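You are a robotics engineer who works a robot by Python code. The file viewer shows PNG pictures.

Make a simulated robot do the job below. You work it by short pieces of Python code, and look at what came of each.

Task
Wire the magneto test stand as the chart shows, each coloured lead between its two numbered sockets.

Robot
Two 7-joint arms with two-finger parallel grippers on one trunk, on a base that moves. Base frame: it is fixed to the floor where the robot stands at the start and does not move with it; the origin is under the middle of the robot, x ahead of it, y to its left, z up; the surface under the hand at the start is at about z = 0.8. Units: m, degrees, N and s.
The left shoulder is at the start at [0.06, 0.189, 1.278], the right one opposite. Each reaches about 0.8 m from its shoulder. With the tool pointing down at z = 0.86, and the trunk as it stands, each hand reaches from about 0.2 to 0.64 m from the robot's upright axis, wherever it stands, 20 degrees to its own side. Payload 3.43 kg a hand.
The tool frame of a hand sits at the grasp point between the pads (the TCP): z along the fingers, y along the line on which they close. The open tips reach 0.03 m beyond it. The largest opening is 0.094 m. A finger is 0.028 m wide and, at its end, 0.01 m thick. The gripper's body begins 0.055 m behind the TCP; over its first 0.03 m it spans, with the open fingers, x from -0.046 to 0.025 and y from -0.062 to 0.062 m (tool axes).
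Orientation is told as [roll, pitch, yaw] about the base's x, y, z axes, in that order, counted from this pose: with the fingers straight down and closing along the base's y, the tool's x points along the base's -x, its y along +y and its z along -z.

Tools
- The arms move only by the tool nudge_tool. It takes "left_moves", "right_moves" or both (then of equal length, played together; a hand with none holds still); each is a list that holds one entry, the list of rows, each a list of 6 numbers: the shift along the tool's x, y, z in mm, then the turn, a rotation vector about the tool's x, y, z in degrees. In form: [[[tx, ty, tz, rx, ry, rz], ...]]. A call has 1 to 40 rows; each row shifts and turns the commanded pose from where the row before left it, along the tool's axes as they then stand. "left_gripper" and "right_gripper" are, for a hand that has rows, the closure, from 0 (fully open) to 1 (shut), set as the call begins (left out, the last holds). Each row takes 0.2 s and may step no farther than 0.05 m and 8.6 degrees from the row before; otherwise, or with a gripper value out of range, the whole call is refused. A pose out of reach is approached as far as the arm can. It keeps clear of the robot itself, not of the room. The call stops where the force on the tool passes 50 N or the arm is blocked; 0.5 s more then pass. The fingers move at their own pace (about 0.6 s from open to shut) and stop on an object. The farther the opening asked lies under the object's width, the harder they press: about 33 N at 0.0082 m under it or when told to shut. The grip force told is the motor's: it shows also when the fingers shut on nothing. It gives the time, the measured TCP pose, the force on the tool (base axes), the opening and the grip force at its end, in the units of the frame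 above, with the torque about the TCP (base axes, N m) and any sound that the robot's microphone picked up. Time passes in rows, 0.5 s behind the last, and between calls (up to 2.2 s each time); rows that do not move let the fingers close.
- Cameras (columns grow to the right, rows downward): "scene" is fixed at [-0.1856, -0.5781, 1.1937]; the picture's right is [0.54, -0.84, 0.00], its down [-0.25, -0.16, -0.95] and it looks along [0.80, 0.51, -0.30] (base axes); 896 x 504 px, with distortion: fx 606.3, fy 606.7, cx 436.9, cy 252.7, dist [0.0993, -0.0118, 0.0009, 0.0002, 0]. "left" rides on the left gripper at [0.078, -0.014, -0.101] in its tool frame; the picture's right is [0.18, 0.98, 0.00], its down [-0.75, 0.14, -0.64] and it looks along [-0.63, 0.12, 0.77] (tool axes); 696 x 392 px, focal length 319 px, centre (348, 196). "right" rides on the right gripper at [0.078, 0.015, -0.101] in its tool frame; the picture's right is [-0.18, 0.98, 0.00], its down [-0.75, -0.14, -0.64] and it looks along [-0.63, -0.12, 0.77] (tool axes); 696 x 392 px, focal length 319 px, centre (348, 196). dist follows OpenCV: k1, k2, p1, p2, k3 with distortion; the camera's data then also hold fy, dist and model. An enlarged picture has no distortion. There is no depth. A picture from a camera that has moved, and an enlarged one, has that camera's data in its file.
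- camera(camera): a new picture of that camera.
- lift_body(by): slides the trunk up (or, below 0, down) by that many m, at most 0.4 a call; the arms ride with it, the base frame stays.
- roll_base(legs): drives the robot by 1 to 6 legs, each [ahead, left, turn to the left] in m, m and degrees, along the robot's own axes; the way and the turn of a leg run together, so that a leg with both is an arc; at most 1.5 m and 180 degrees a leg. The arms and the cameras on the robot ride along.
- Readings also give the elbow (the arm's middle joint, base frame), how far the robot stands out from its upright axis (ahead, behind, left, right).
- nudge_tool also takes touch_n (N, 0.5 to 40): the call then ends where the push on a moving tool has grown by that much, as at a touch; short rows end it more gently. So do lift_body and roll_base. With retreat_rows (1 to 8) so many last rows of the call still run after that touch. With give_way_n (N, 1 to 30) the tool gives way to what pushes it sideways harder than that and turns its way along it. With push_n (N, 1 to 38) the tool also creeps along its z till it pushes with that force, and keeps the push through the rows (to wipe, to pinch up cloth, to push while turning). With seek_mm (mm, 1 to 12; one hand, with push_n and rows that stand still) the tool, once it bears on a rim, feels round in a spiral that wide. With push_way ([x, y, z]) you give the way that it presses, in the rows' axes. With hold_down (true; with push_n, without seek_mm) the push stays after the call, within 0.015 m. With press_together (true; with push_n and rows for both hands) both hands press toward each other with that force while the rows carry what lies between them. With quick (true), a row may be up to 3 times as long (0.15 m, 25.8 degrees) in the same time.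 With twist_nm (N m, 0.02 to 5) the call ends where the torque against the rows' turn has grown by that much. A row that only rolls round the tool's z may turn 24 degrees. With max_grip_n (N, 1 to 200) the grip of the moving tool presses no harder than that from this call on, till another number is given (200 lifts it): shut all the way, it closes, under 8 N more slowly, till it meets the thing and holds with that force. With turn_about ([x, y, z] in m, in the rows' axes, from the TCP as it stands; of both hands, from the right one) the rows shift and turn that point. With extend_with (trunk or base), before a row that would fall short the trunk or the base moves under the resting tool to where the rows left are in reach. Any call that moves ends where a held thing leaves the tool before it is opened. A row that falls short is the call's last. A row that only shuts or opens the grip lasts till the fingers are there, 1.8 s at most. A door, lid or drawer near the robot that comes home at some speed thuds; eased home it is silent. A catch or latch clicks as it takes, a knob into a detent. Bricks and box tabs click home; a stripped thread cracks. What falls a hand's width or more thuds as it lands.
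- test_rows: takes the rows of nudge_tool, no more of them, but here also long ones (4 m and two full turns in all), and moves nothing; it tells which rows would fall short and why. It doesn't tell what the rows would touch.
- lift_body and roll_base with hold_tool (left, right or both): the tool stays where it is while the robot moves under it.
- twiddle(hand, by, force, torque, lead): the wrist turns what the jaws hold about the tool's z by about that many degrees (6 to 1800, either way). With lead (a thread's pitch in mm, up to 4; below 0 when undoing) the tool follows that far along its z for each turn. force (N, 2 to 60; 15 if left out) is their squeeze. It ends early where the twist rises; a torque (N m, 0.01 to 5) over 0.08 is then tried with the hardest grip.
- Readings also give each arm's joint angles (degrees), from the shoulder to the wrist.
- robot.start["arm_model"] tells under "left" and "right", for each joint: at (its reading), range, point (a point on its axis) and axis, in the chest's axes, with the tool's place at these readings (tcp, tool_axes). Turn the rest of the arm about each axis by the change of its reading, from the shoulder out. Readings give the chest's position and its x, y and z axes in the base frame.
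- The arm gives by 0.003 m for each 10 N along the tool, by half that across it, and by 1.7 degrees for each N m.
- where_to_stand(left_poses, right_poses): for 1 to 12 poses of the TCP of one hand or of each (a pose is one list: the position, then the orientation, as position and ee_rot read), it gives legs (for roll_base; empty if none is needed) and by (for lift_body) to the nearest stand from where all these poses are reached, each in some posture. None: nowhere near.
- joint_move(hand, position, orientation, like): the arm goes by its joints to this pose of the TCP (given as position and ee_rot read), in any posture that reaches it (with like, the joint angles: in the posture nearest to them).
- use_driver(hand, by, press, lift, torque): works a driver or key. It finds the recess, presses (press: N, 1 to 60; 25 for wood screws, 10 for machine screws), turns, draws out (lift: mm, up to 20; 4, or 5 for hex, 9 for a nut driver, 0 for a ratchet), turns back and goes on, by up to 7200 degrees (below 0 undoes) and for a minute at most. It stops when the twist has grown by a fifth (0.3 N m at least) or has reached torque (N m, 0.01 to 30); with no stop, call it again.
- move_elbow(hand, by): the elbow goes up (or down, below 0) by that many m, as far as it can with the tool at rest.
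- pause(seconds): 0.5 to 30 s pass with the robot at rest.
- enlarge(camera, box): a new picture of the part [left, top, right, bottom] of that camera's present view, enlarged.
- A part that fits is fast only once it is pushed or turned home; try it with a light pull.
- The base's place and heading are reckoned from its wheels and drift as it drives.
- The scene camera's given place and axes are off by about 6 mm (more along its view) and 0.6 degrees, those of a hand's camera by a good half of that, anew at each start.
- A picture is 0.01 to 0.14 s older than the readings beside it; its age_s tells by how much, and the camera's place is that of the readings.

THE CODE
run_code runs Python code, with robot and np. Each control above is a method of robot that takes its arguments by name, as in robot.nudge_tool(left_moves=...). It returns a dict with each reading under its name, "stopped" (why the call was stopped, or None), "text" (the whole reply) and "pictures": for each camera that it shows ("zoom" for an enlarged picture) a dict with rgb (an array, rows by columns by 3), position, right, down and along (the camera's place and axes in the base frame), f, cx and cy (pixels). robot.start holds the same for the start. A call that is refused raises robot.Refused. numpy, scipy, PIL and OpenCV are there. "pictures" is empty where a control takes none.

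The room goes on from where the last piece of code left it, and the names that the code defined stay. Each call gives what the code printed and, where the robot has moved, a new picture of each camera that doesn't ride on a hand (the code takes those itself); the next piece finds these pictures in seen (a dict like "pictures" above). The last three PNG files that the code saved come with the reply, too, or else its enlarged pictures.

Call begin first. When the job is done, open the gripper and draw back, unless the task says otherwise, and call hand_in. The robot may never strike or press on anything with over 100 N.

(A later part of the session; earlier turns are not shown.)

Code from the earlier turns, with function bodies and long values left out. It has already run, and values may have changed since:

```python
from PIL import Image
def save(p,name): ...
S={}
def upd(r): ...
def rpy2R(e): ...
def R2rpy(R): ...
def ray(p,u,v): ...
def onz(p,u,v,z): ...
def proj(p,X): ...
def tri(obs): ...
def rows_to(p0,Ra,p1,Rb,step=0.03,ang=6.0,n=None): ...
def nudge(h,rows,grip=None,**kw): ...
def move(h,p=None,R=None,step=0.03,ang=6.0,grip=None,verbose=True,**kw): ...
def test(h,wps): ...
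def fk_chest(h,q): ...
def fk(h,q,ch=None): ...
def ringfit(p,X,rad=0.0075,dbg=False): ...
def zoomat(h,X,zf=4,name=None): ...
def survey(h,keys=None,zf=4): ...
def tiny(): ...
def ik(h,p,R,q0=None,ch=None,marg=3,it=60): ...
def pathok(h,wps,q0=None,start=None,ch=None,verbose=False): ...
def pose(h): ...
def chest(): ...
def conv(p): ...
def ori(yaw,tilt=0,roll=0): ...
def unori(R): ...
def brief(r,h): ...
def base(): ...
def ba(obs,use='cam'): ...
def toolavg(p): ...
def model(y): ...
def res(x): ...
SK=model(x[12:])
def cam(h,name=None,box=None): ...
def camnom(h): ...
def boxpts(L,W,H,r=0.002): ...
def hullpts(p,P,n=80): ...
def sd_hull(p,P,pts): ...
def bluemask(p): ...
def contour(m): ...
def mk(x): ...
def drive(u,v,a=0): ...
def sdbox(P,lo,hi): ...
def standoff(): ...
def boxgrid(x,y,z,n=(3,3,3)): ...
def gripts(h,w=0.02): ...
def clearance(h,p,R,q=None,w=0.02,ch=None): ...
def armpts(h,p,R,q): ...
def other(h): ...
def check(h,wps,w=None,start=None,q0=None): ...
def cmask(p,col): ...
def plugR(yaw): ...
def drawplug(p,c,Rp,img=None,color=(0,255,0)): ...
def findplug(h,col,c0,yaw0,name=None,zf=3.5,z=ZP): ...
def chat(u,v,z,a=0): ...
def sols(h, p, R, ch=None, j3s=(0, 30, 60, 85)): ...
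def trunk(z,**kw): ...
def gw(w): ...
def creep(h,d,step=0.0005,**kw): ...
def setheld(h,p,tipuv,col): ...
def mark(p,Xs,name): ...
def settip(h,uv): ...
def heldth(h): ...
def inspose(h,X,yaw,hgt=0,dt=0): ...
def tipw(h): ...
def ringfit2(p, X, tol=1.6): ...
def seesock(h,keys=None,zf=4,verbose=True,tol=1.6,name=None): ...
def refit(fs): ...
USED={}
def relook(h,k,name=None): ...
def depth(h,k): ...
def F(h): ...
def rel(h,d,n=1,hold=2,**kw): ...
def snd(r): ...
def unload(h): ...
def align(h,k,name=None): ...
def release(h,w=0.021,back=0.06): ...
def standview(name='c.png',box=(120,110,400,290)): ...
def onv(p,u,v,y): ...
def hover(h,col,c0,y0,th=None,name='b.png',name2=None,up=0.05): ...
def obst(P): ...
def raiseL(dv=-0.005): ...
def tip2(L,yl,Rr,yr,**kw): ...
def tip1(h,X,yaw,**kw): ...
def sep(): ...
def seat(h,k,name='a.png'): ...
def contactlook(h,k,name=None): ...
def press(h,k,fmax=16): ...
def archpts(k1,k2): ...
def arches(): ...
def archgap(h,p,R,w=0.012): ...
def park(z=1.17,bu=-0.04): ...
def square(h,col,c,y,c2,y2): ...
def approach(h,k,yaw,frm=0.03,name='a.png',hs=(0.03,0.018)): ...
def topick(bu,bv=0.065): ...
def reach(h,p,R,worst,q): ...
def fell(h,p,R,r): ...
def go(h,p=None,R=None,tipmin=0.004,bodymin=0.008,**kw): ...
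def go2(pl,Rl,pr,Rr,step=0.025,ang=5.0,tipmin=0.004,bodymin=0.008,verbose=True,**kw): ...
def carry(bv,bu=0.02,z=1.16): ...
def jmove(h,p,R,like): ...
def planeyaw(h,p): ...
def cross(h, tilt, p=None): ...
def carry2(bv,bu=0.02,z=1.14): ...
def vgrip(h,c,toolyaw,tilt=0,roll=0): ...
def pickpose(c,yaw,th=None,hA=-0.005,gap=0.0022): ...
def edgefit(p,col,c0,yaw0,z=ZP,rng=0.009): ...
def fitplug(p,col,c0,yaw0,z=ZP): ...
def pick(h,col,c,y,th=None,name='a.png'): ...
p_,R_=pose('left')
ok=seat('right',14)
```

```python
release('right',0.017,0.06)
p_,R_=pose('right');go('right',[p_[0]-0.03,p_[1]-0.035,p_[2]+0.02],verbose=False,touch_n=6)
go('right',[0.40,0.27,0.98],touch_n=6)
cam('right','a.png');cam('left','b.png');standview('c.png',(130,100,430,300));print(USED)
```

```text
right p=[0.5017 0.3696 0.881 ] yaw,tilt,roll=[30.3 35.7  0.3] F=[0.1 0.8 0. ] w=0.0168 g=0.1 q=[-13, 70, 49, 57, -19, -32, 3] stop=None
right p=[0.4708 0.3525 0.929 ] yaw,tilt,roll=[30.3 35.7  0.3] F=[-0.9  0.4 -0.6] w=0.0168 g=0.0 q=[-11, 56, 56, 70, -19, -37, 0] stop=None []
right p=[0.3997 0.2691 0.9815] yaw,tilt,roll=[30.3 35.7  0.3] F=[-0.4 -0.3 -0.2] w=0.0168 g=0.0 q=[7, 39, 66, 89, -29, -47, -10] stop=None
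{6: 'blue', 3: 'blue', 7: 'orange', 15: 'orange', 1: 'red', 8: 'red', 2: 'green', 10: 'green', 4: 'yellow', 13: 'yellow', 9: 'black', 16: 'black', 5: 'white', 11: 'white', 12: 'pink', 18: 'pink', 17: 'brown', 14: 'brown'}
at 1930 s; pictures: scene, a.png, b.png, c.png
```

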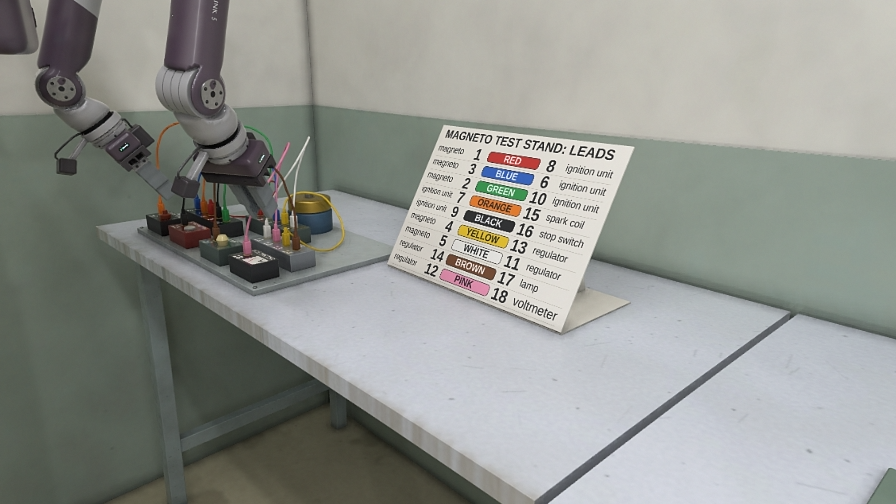

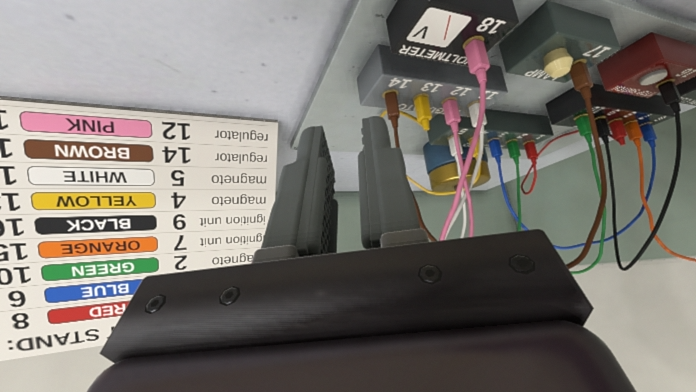

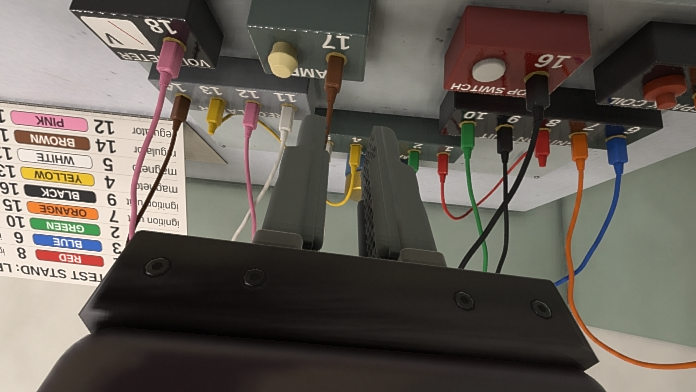

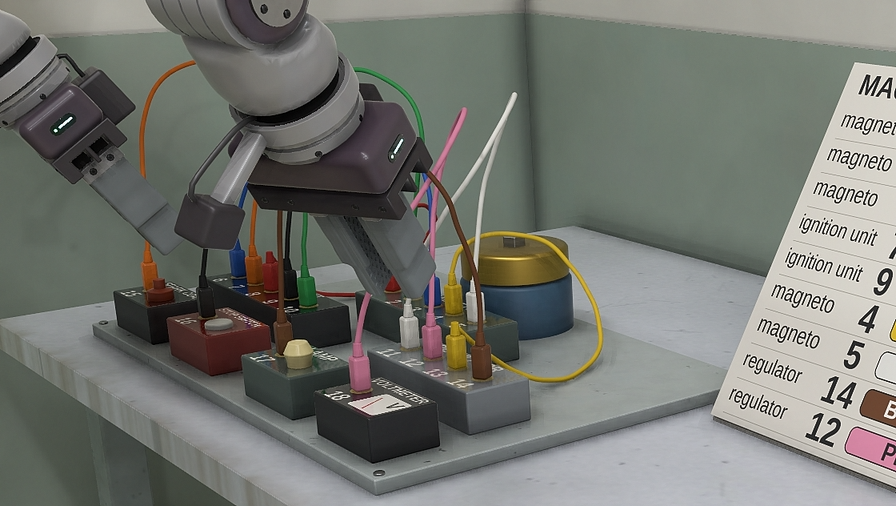

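```python
go('right',[0.36,0.24,1.0],ori(15,36),verbose=False)
def shot(h,k,zf=5):
    p=zoomat(h,SK[k]+[0,0,0.010],zf);im=Image.fromarray(p['rgb']).rotate(180).crop((198,46,498,346))
    from PIL import ImageDraw
    ImageDraw.Draw(im).text((4,4),f'{k} {USED[k]}',fill=(255,0,255));return im
T={}
for k in (11,12,13,14,18):T[k]=shot('right',k,4.5)
go('left',[0.36,0.63,0.985],ori(-5,30),verbose=False);upd(robot.pause(seconds=0.5))
for k in (17,10,16,4,5,3):T[k]=shot('left',k,4.5)
cam('left','c.png')
def sheet(keys,name,nc=3):
    nr=(len(keys)+nc-1)//nc;W=Image.new('RGB',(300*nc,300*nr))
    for i,k in enumerate(keys):W.paste(T[k],(300*(i%nc),300*(i//nc)))
    W.save(name)
sheet([11,12,13,14,18],'a.png');sheet([17,10,16,3,4,5],'b.png')
```

```text
at 1934 s; pictures: scene, c.png, a.png, b.png
```

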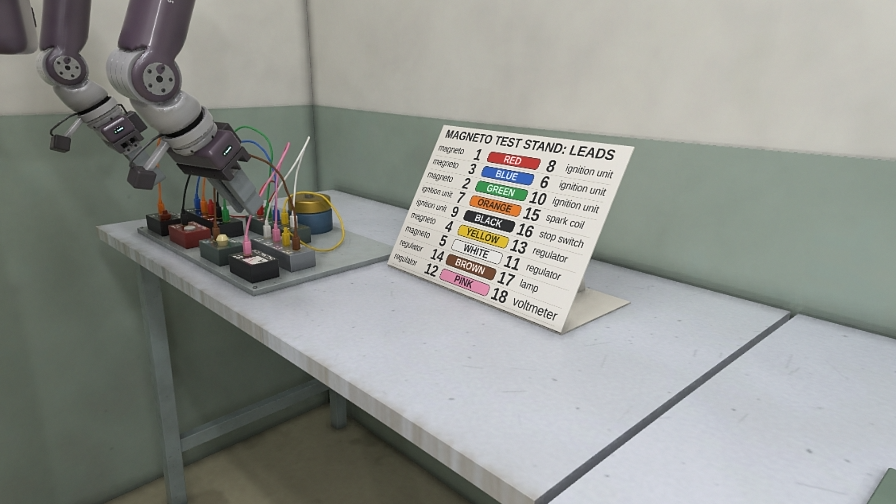

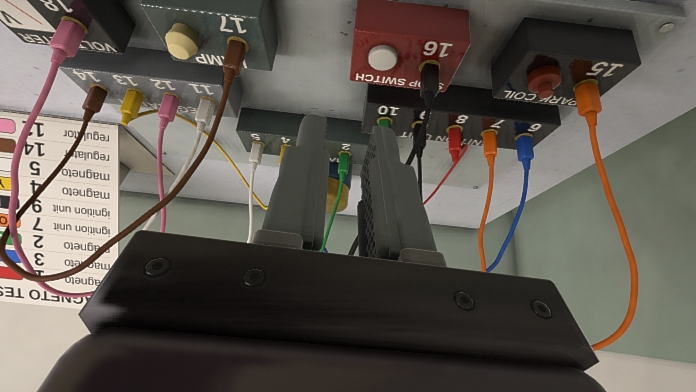

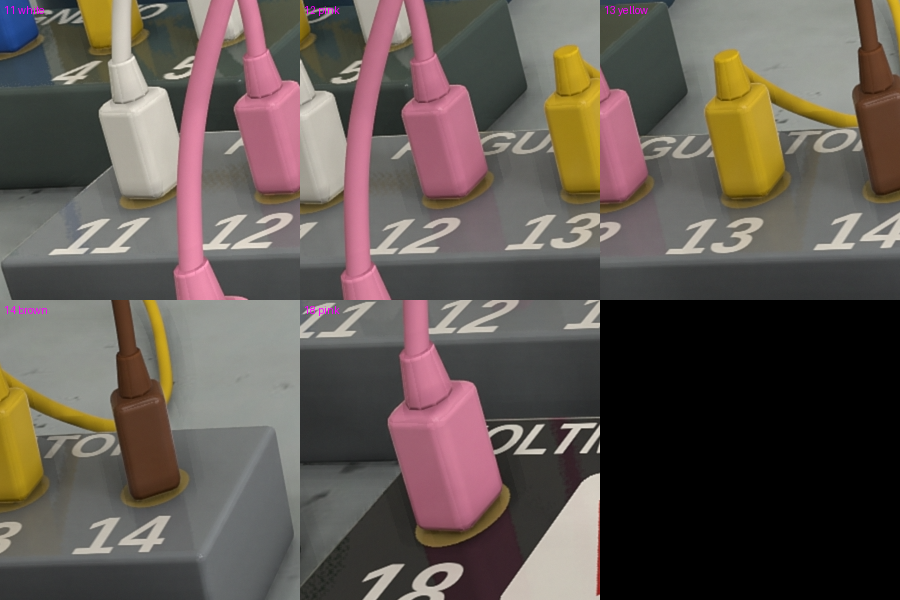

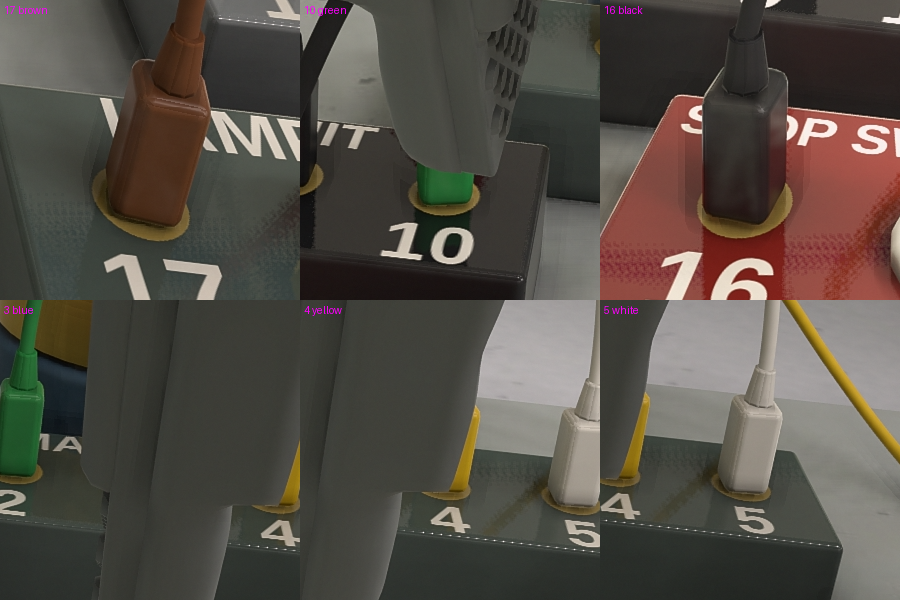

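```python
go('left',[0.345,0.61,0.99],ori(-3,40),grip=0.0,verbose=False);nudge('right',[[0]*6],grip=0.0);upd(robot.pause(seconds=0.7))
for k in (1,2,3,4,6,7,8,9,10,15):T[k]=shot('left',k,5)
sheet([1,2,3,4,10,15],'a.png');sheet([6,7,8,9],'b.png',2)
cam('scene','c.png',box=(380,115,650,340))
```

```text
at 1936 s; pictures: scene, a.png, b.png, c.png
```

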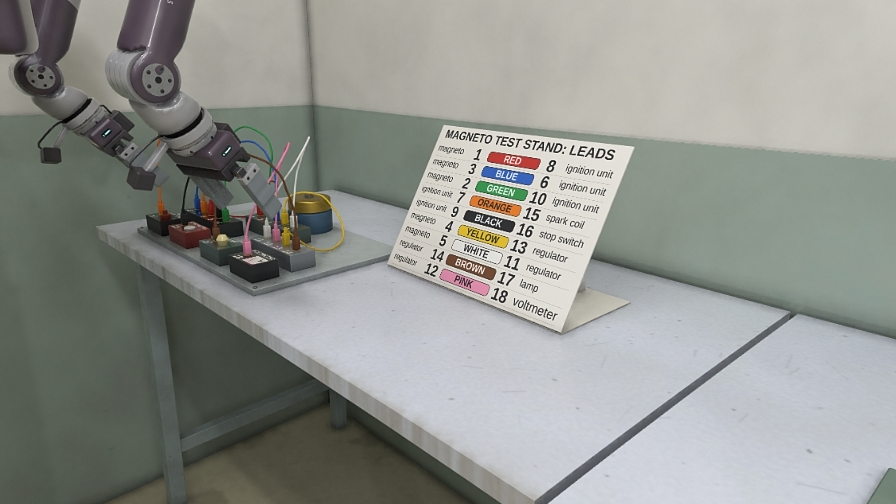

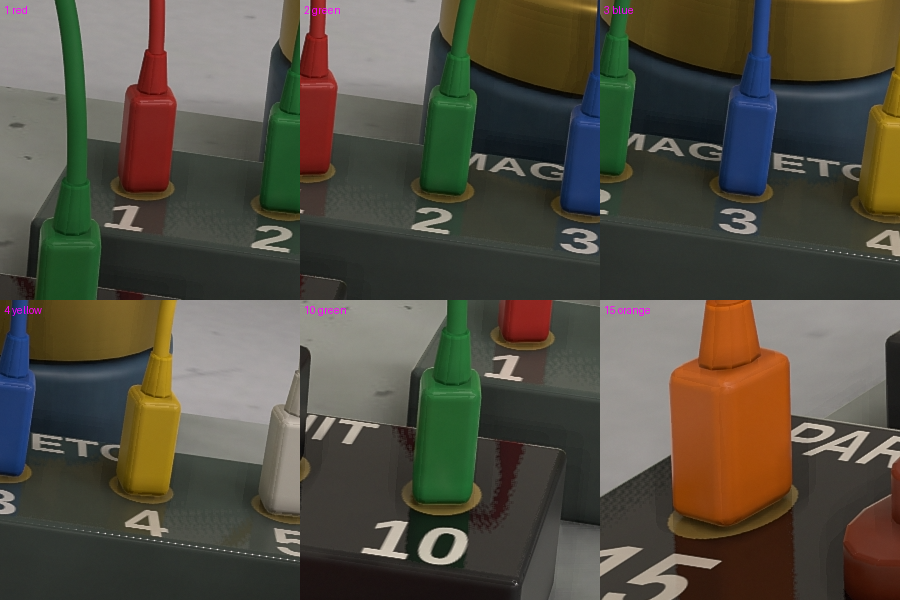

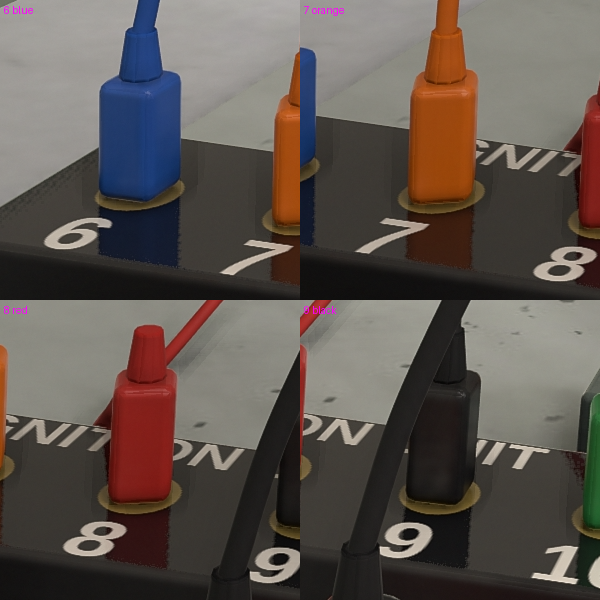

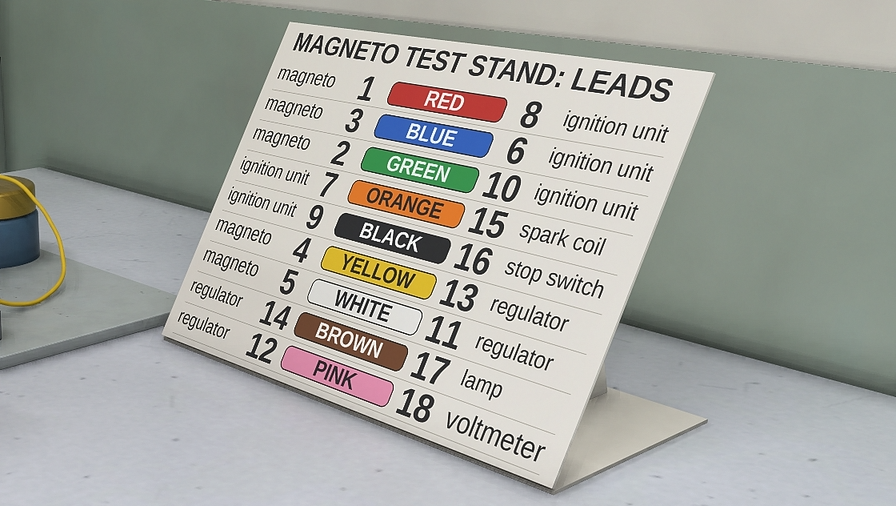

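```python
drive(-0.05,base()[1]);b=base()
go2([b[0]+0.35,b[1]+0.20,1.12],ori(0,30),[b[0]+0.35,b[1]-0.20,1.12],ori(0,30))
r=upd(robot.pause(seconds=5));print(snd(r),S['left_width'],S['right_width'])
cam('left','a.png');standview('c.png',(120,100,420,310))
```

```text
base [-0.0466  0.4227  0.    ] None
left p=[0.3049 0.6223 1.1206] yaw,tilt,roll=[ 0.  30.1 -0.3] F=[-0.   0.5  0. ] w=0.0935 g=0.1 q=[3, -1, 70, 112, -4, -30, 0] stop=None
right p=[0.3062 0.2225 1.12  ] yaw,tilt,roll=[ 0.1 30.1  0. ] F=[-0.3 -0.8 -0.2] w=0.0942 g=0.1 q=[4, 4, 64, 115, -4, -33, 0] stop=None
[] 0.0935 0.0942
at 1945 s; pictures: scene, a.png, c.png
```

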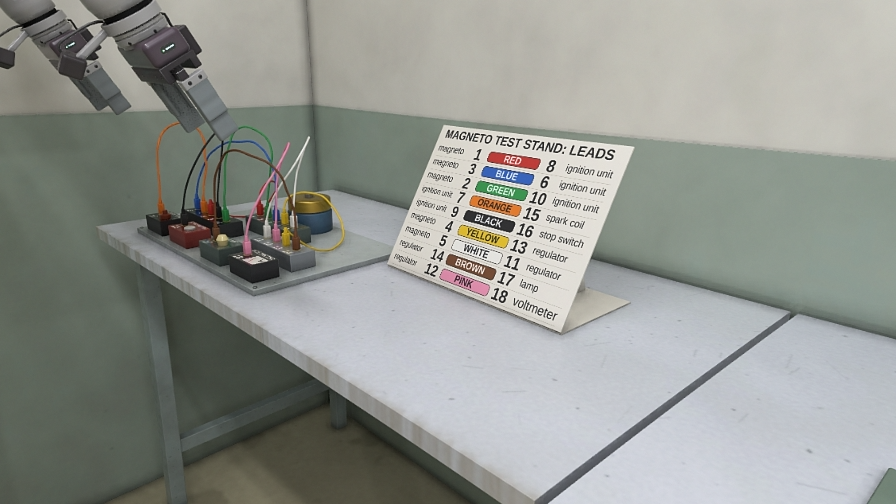

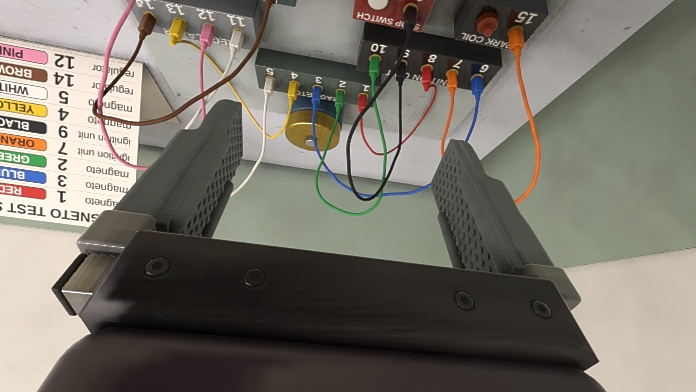

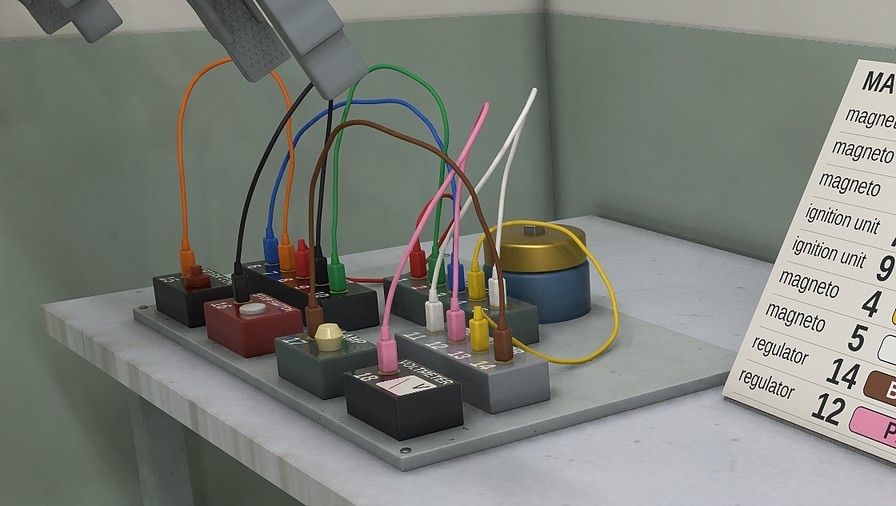

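Request:
hand_in()

```text
Handed in.
```

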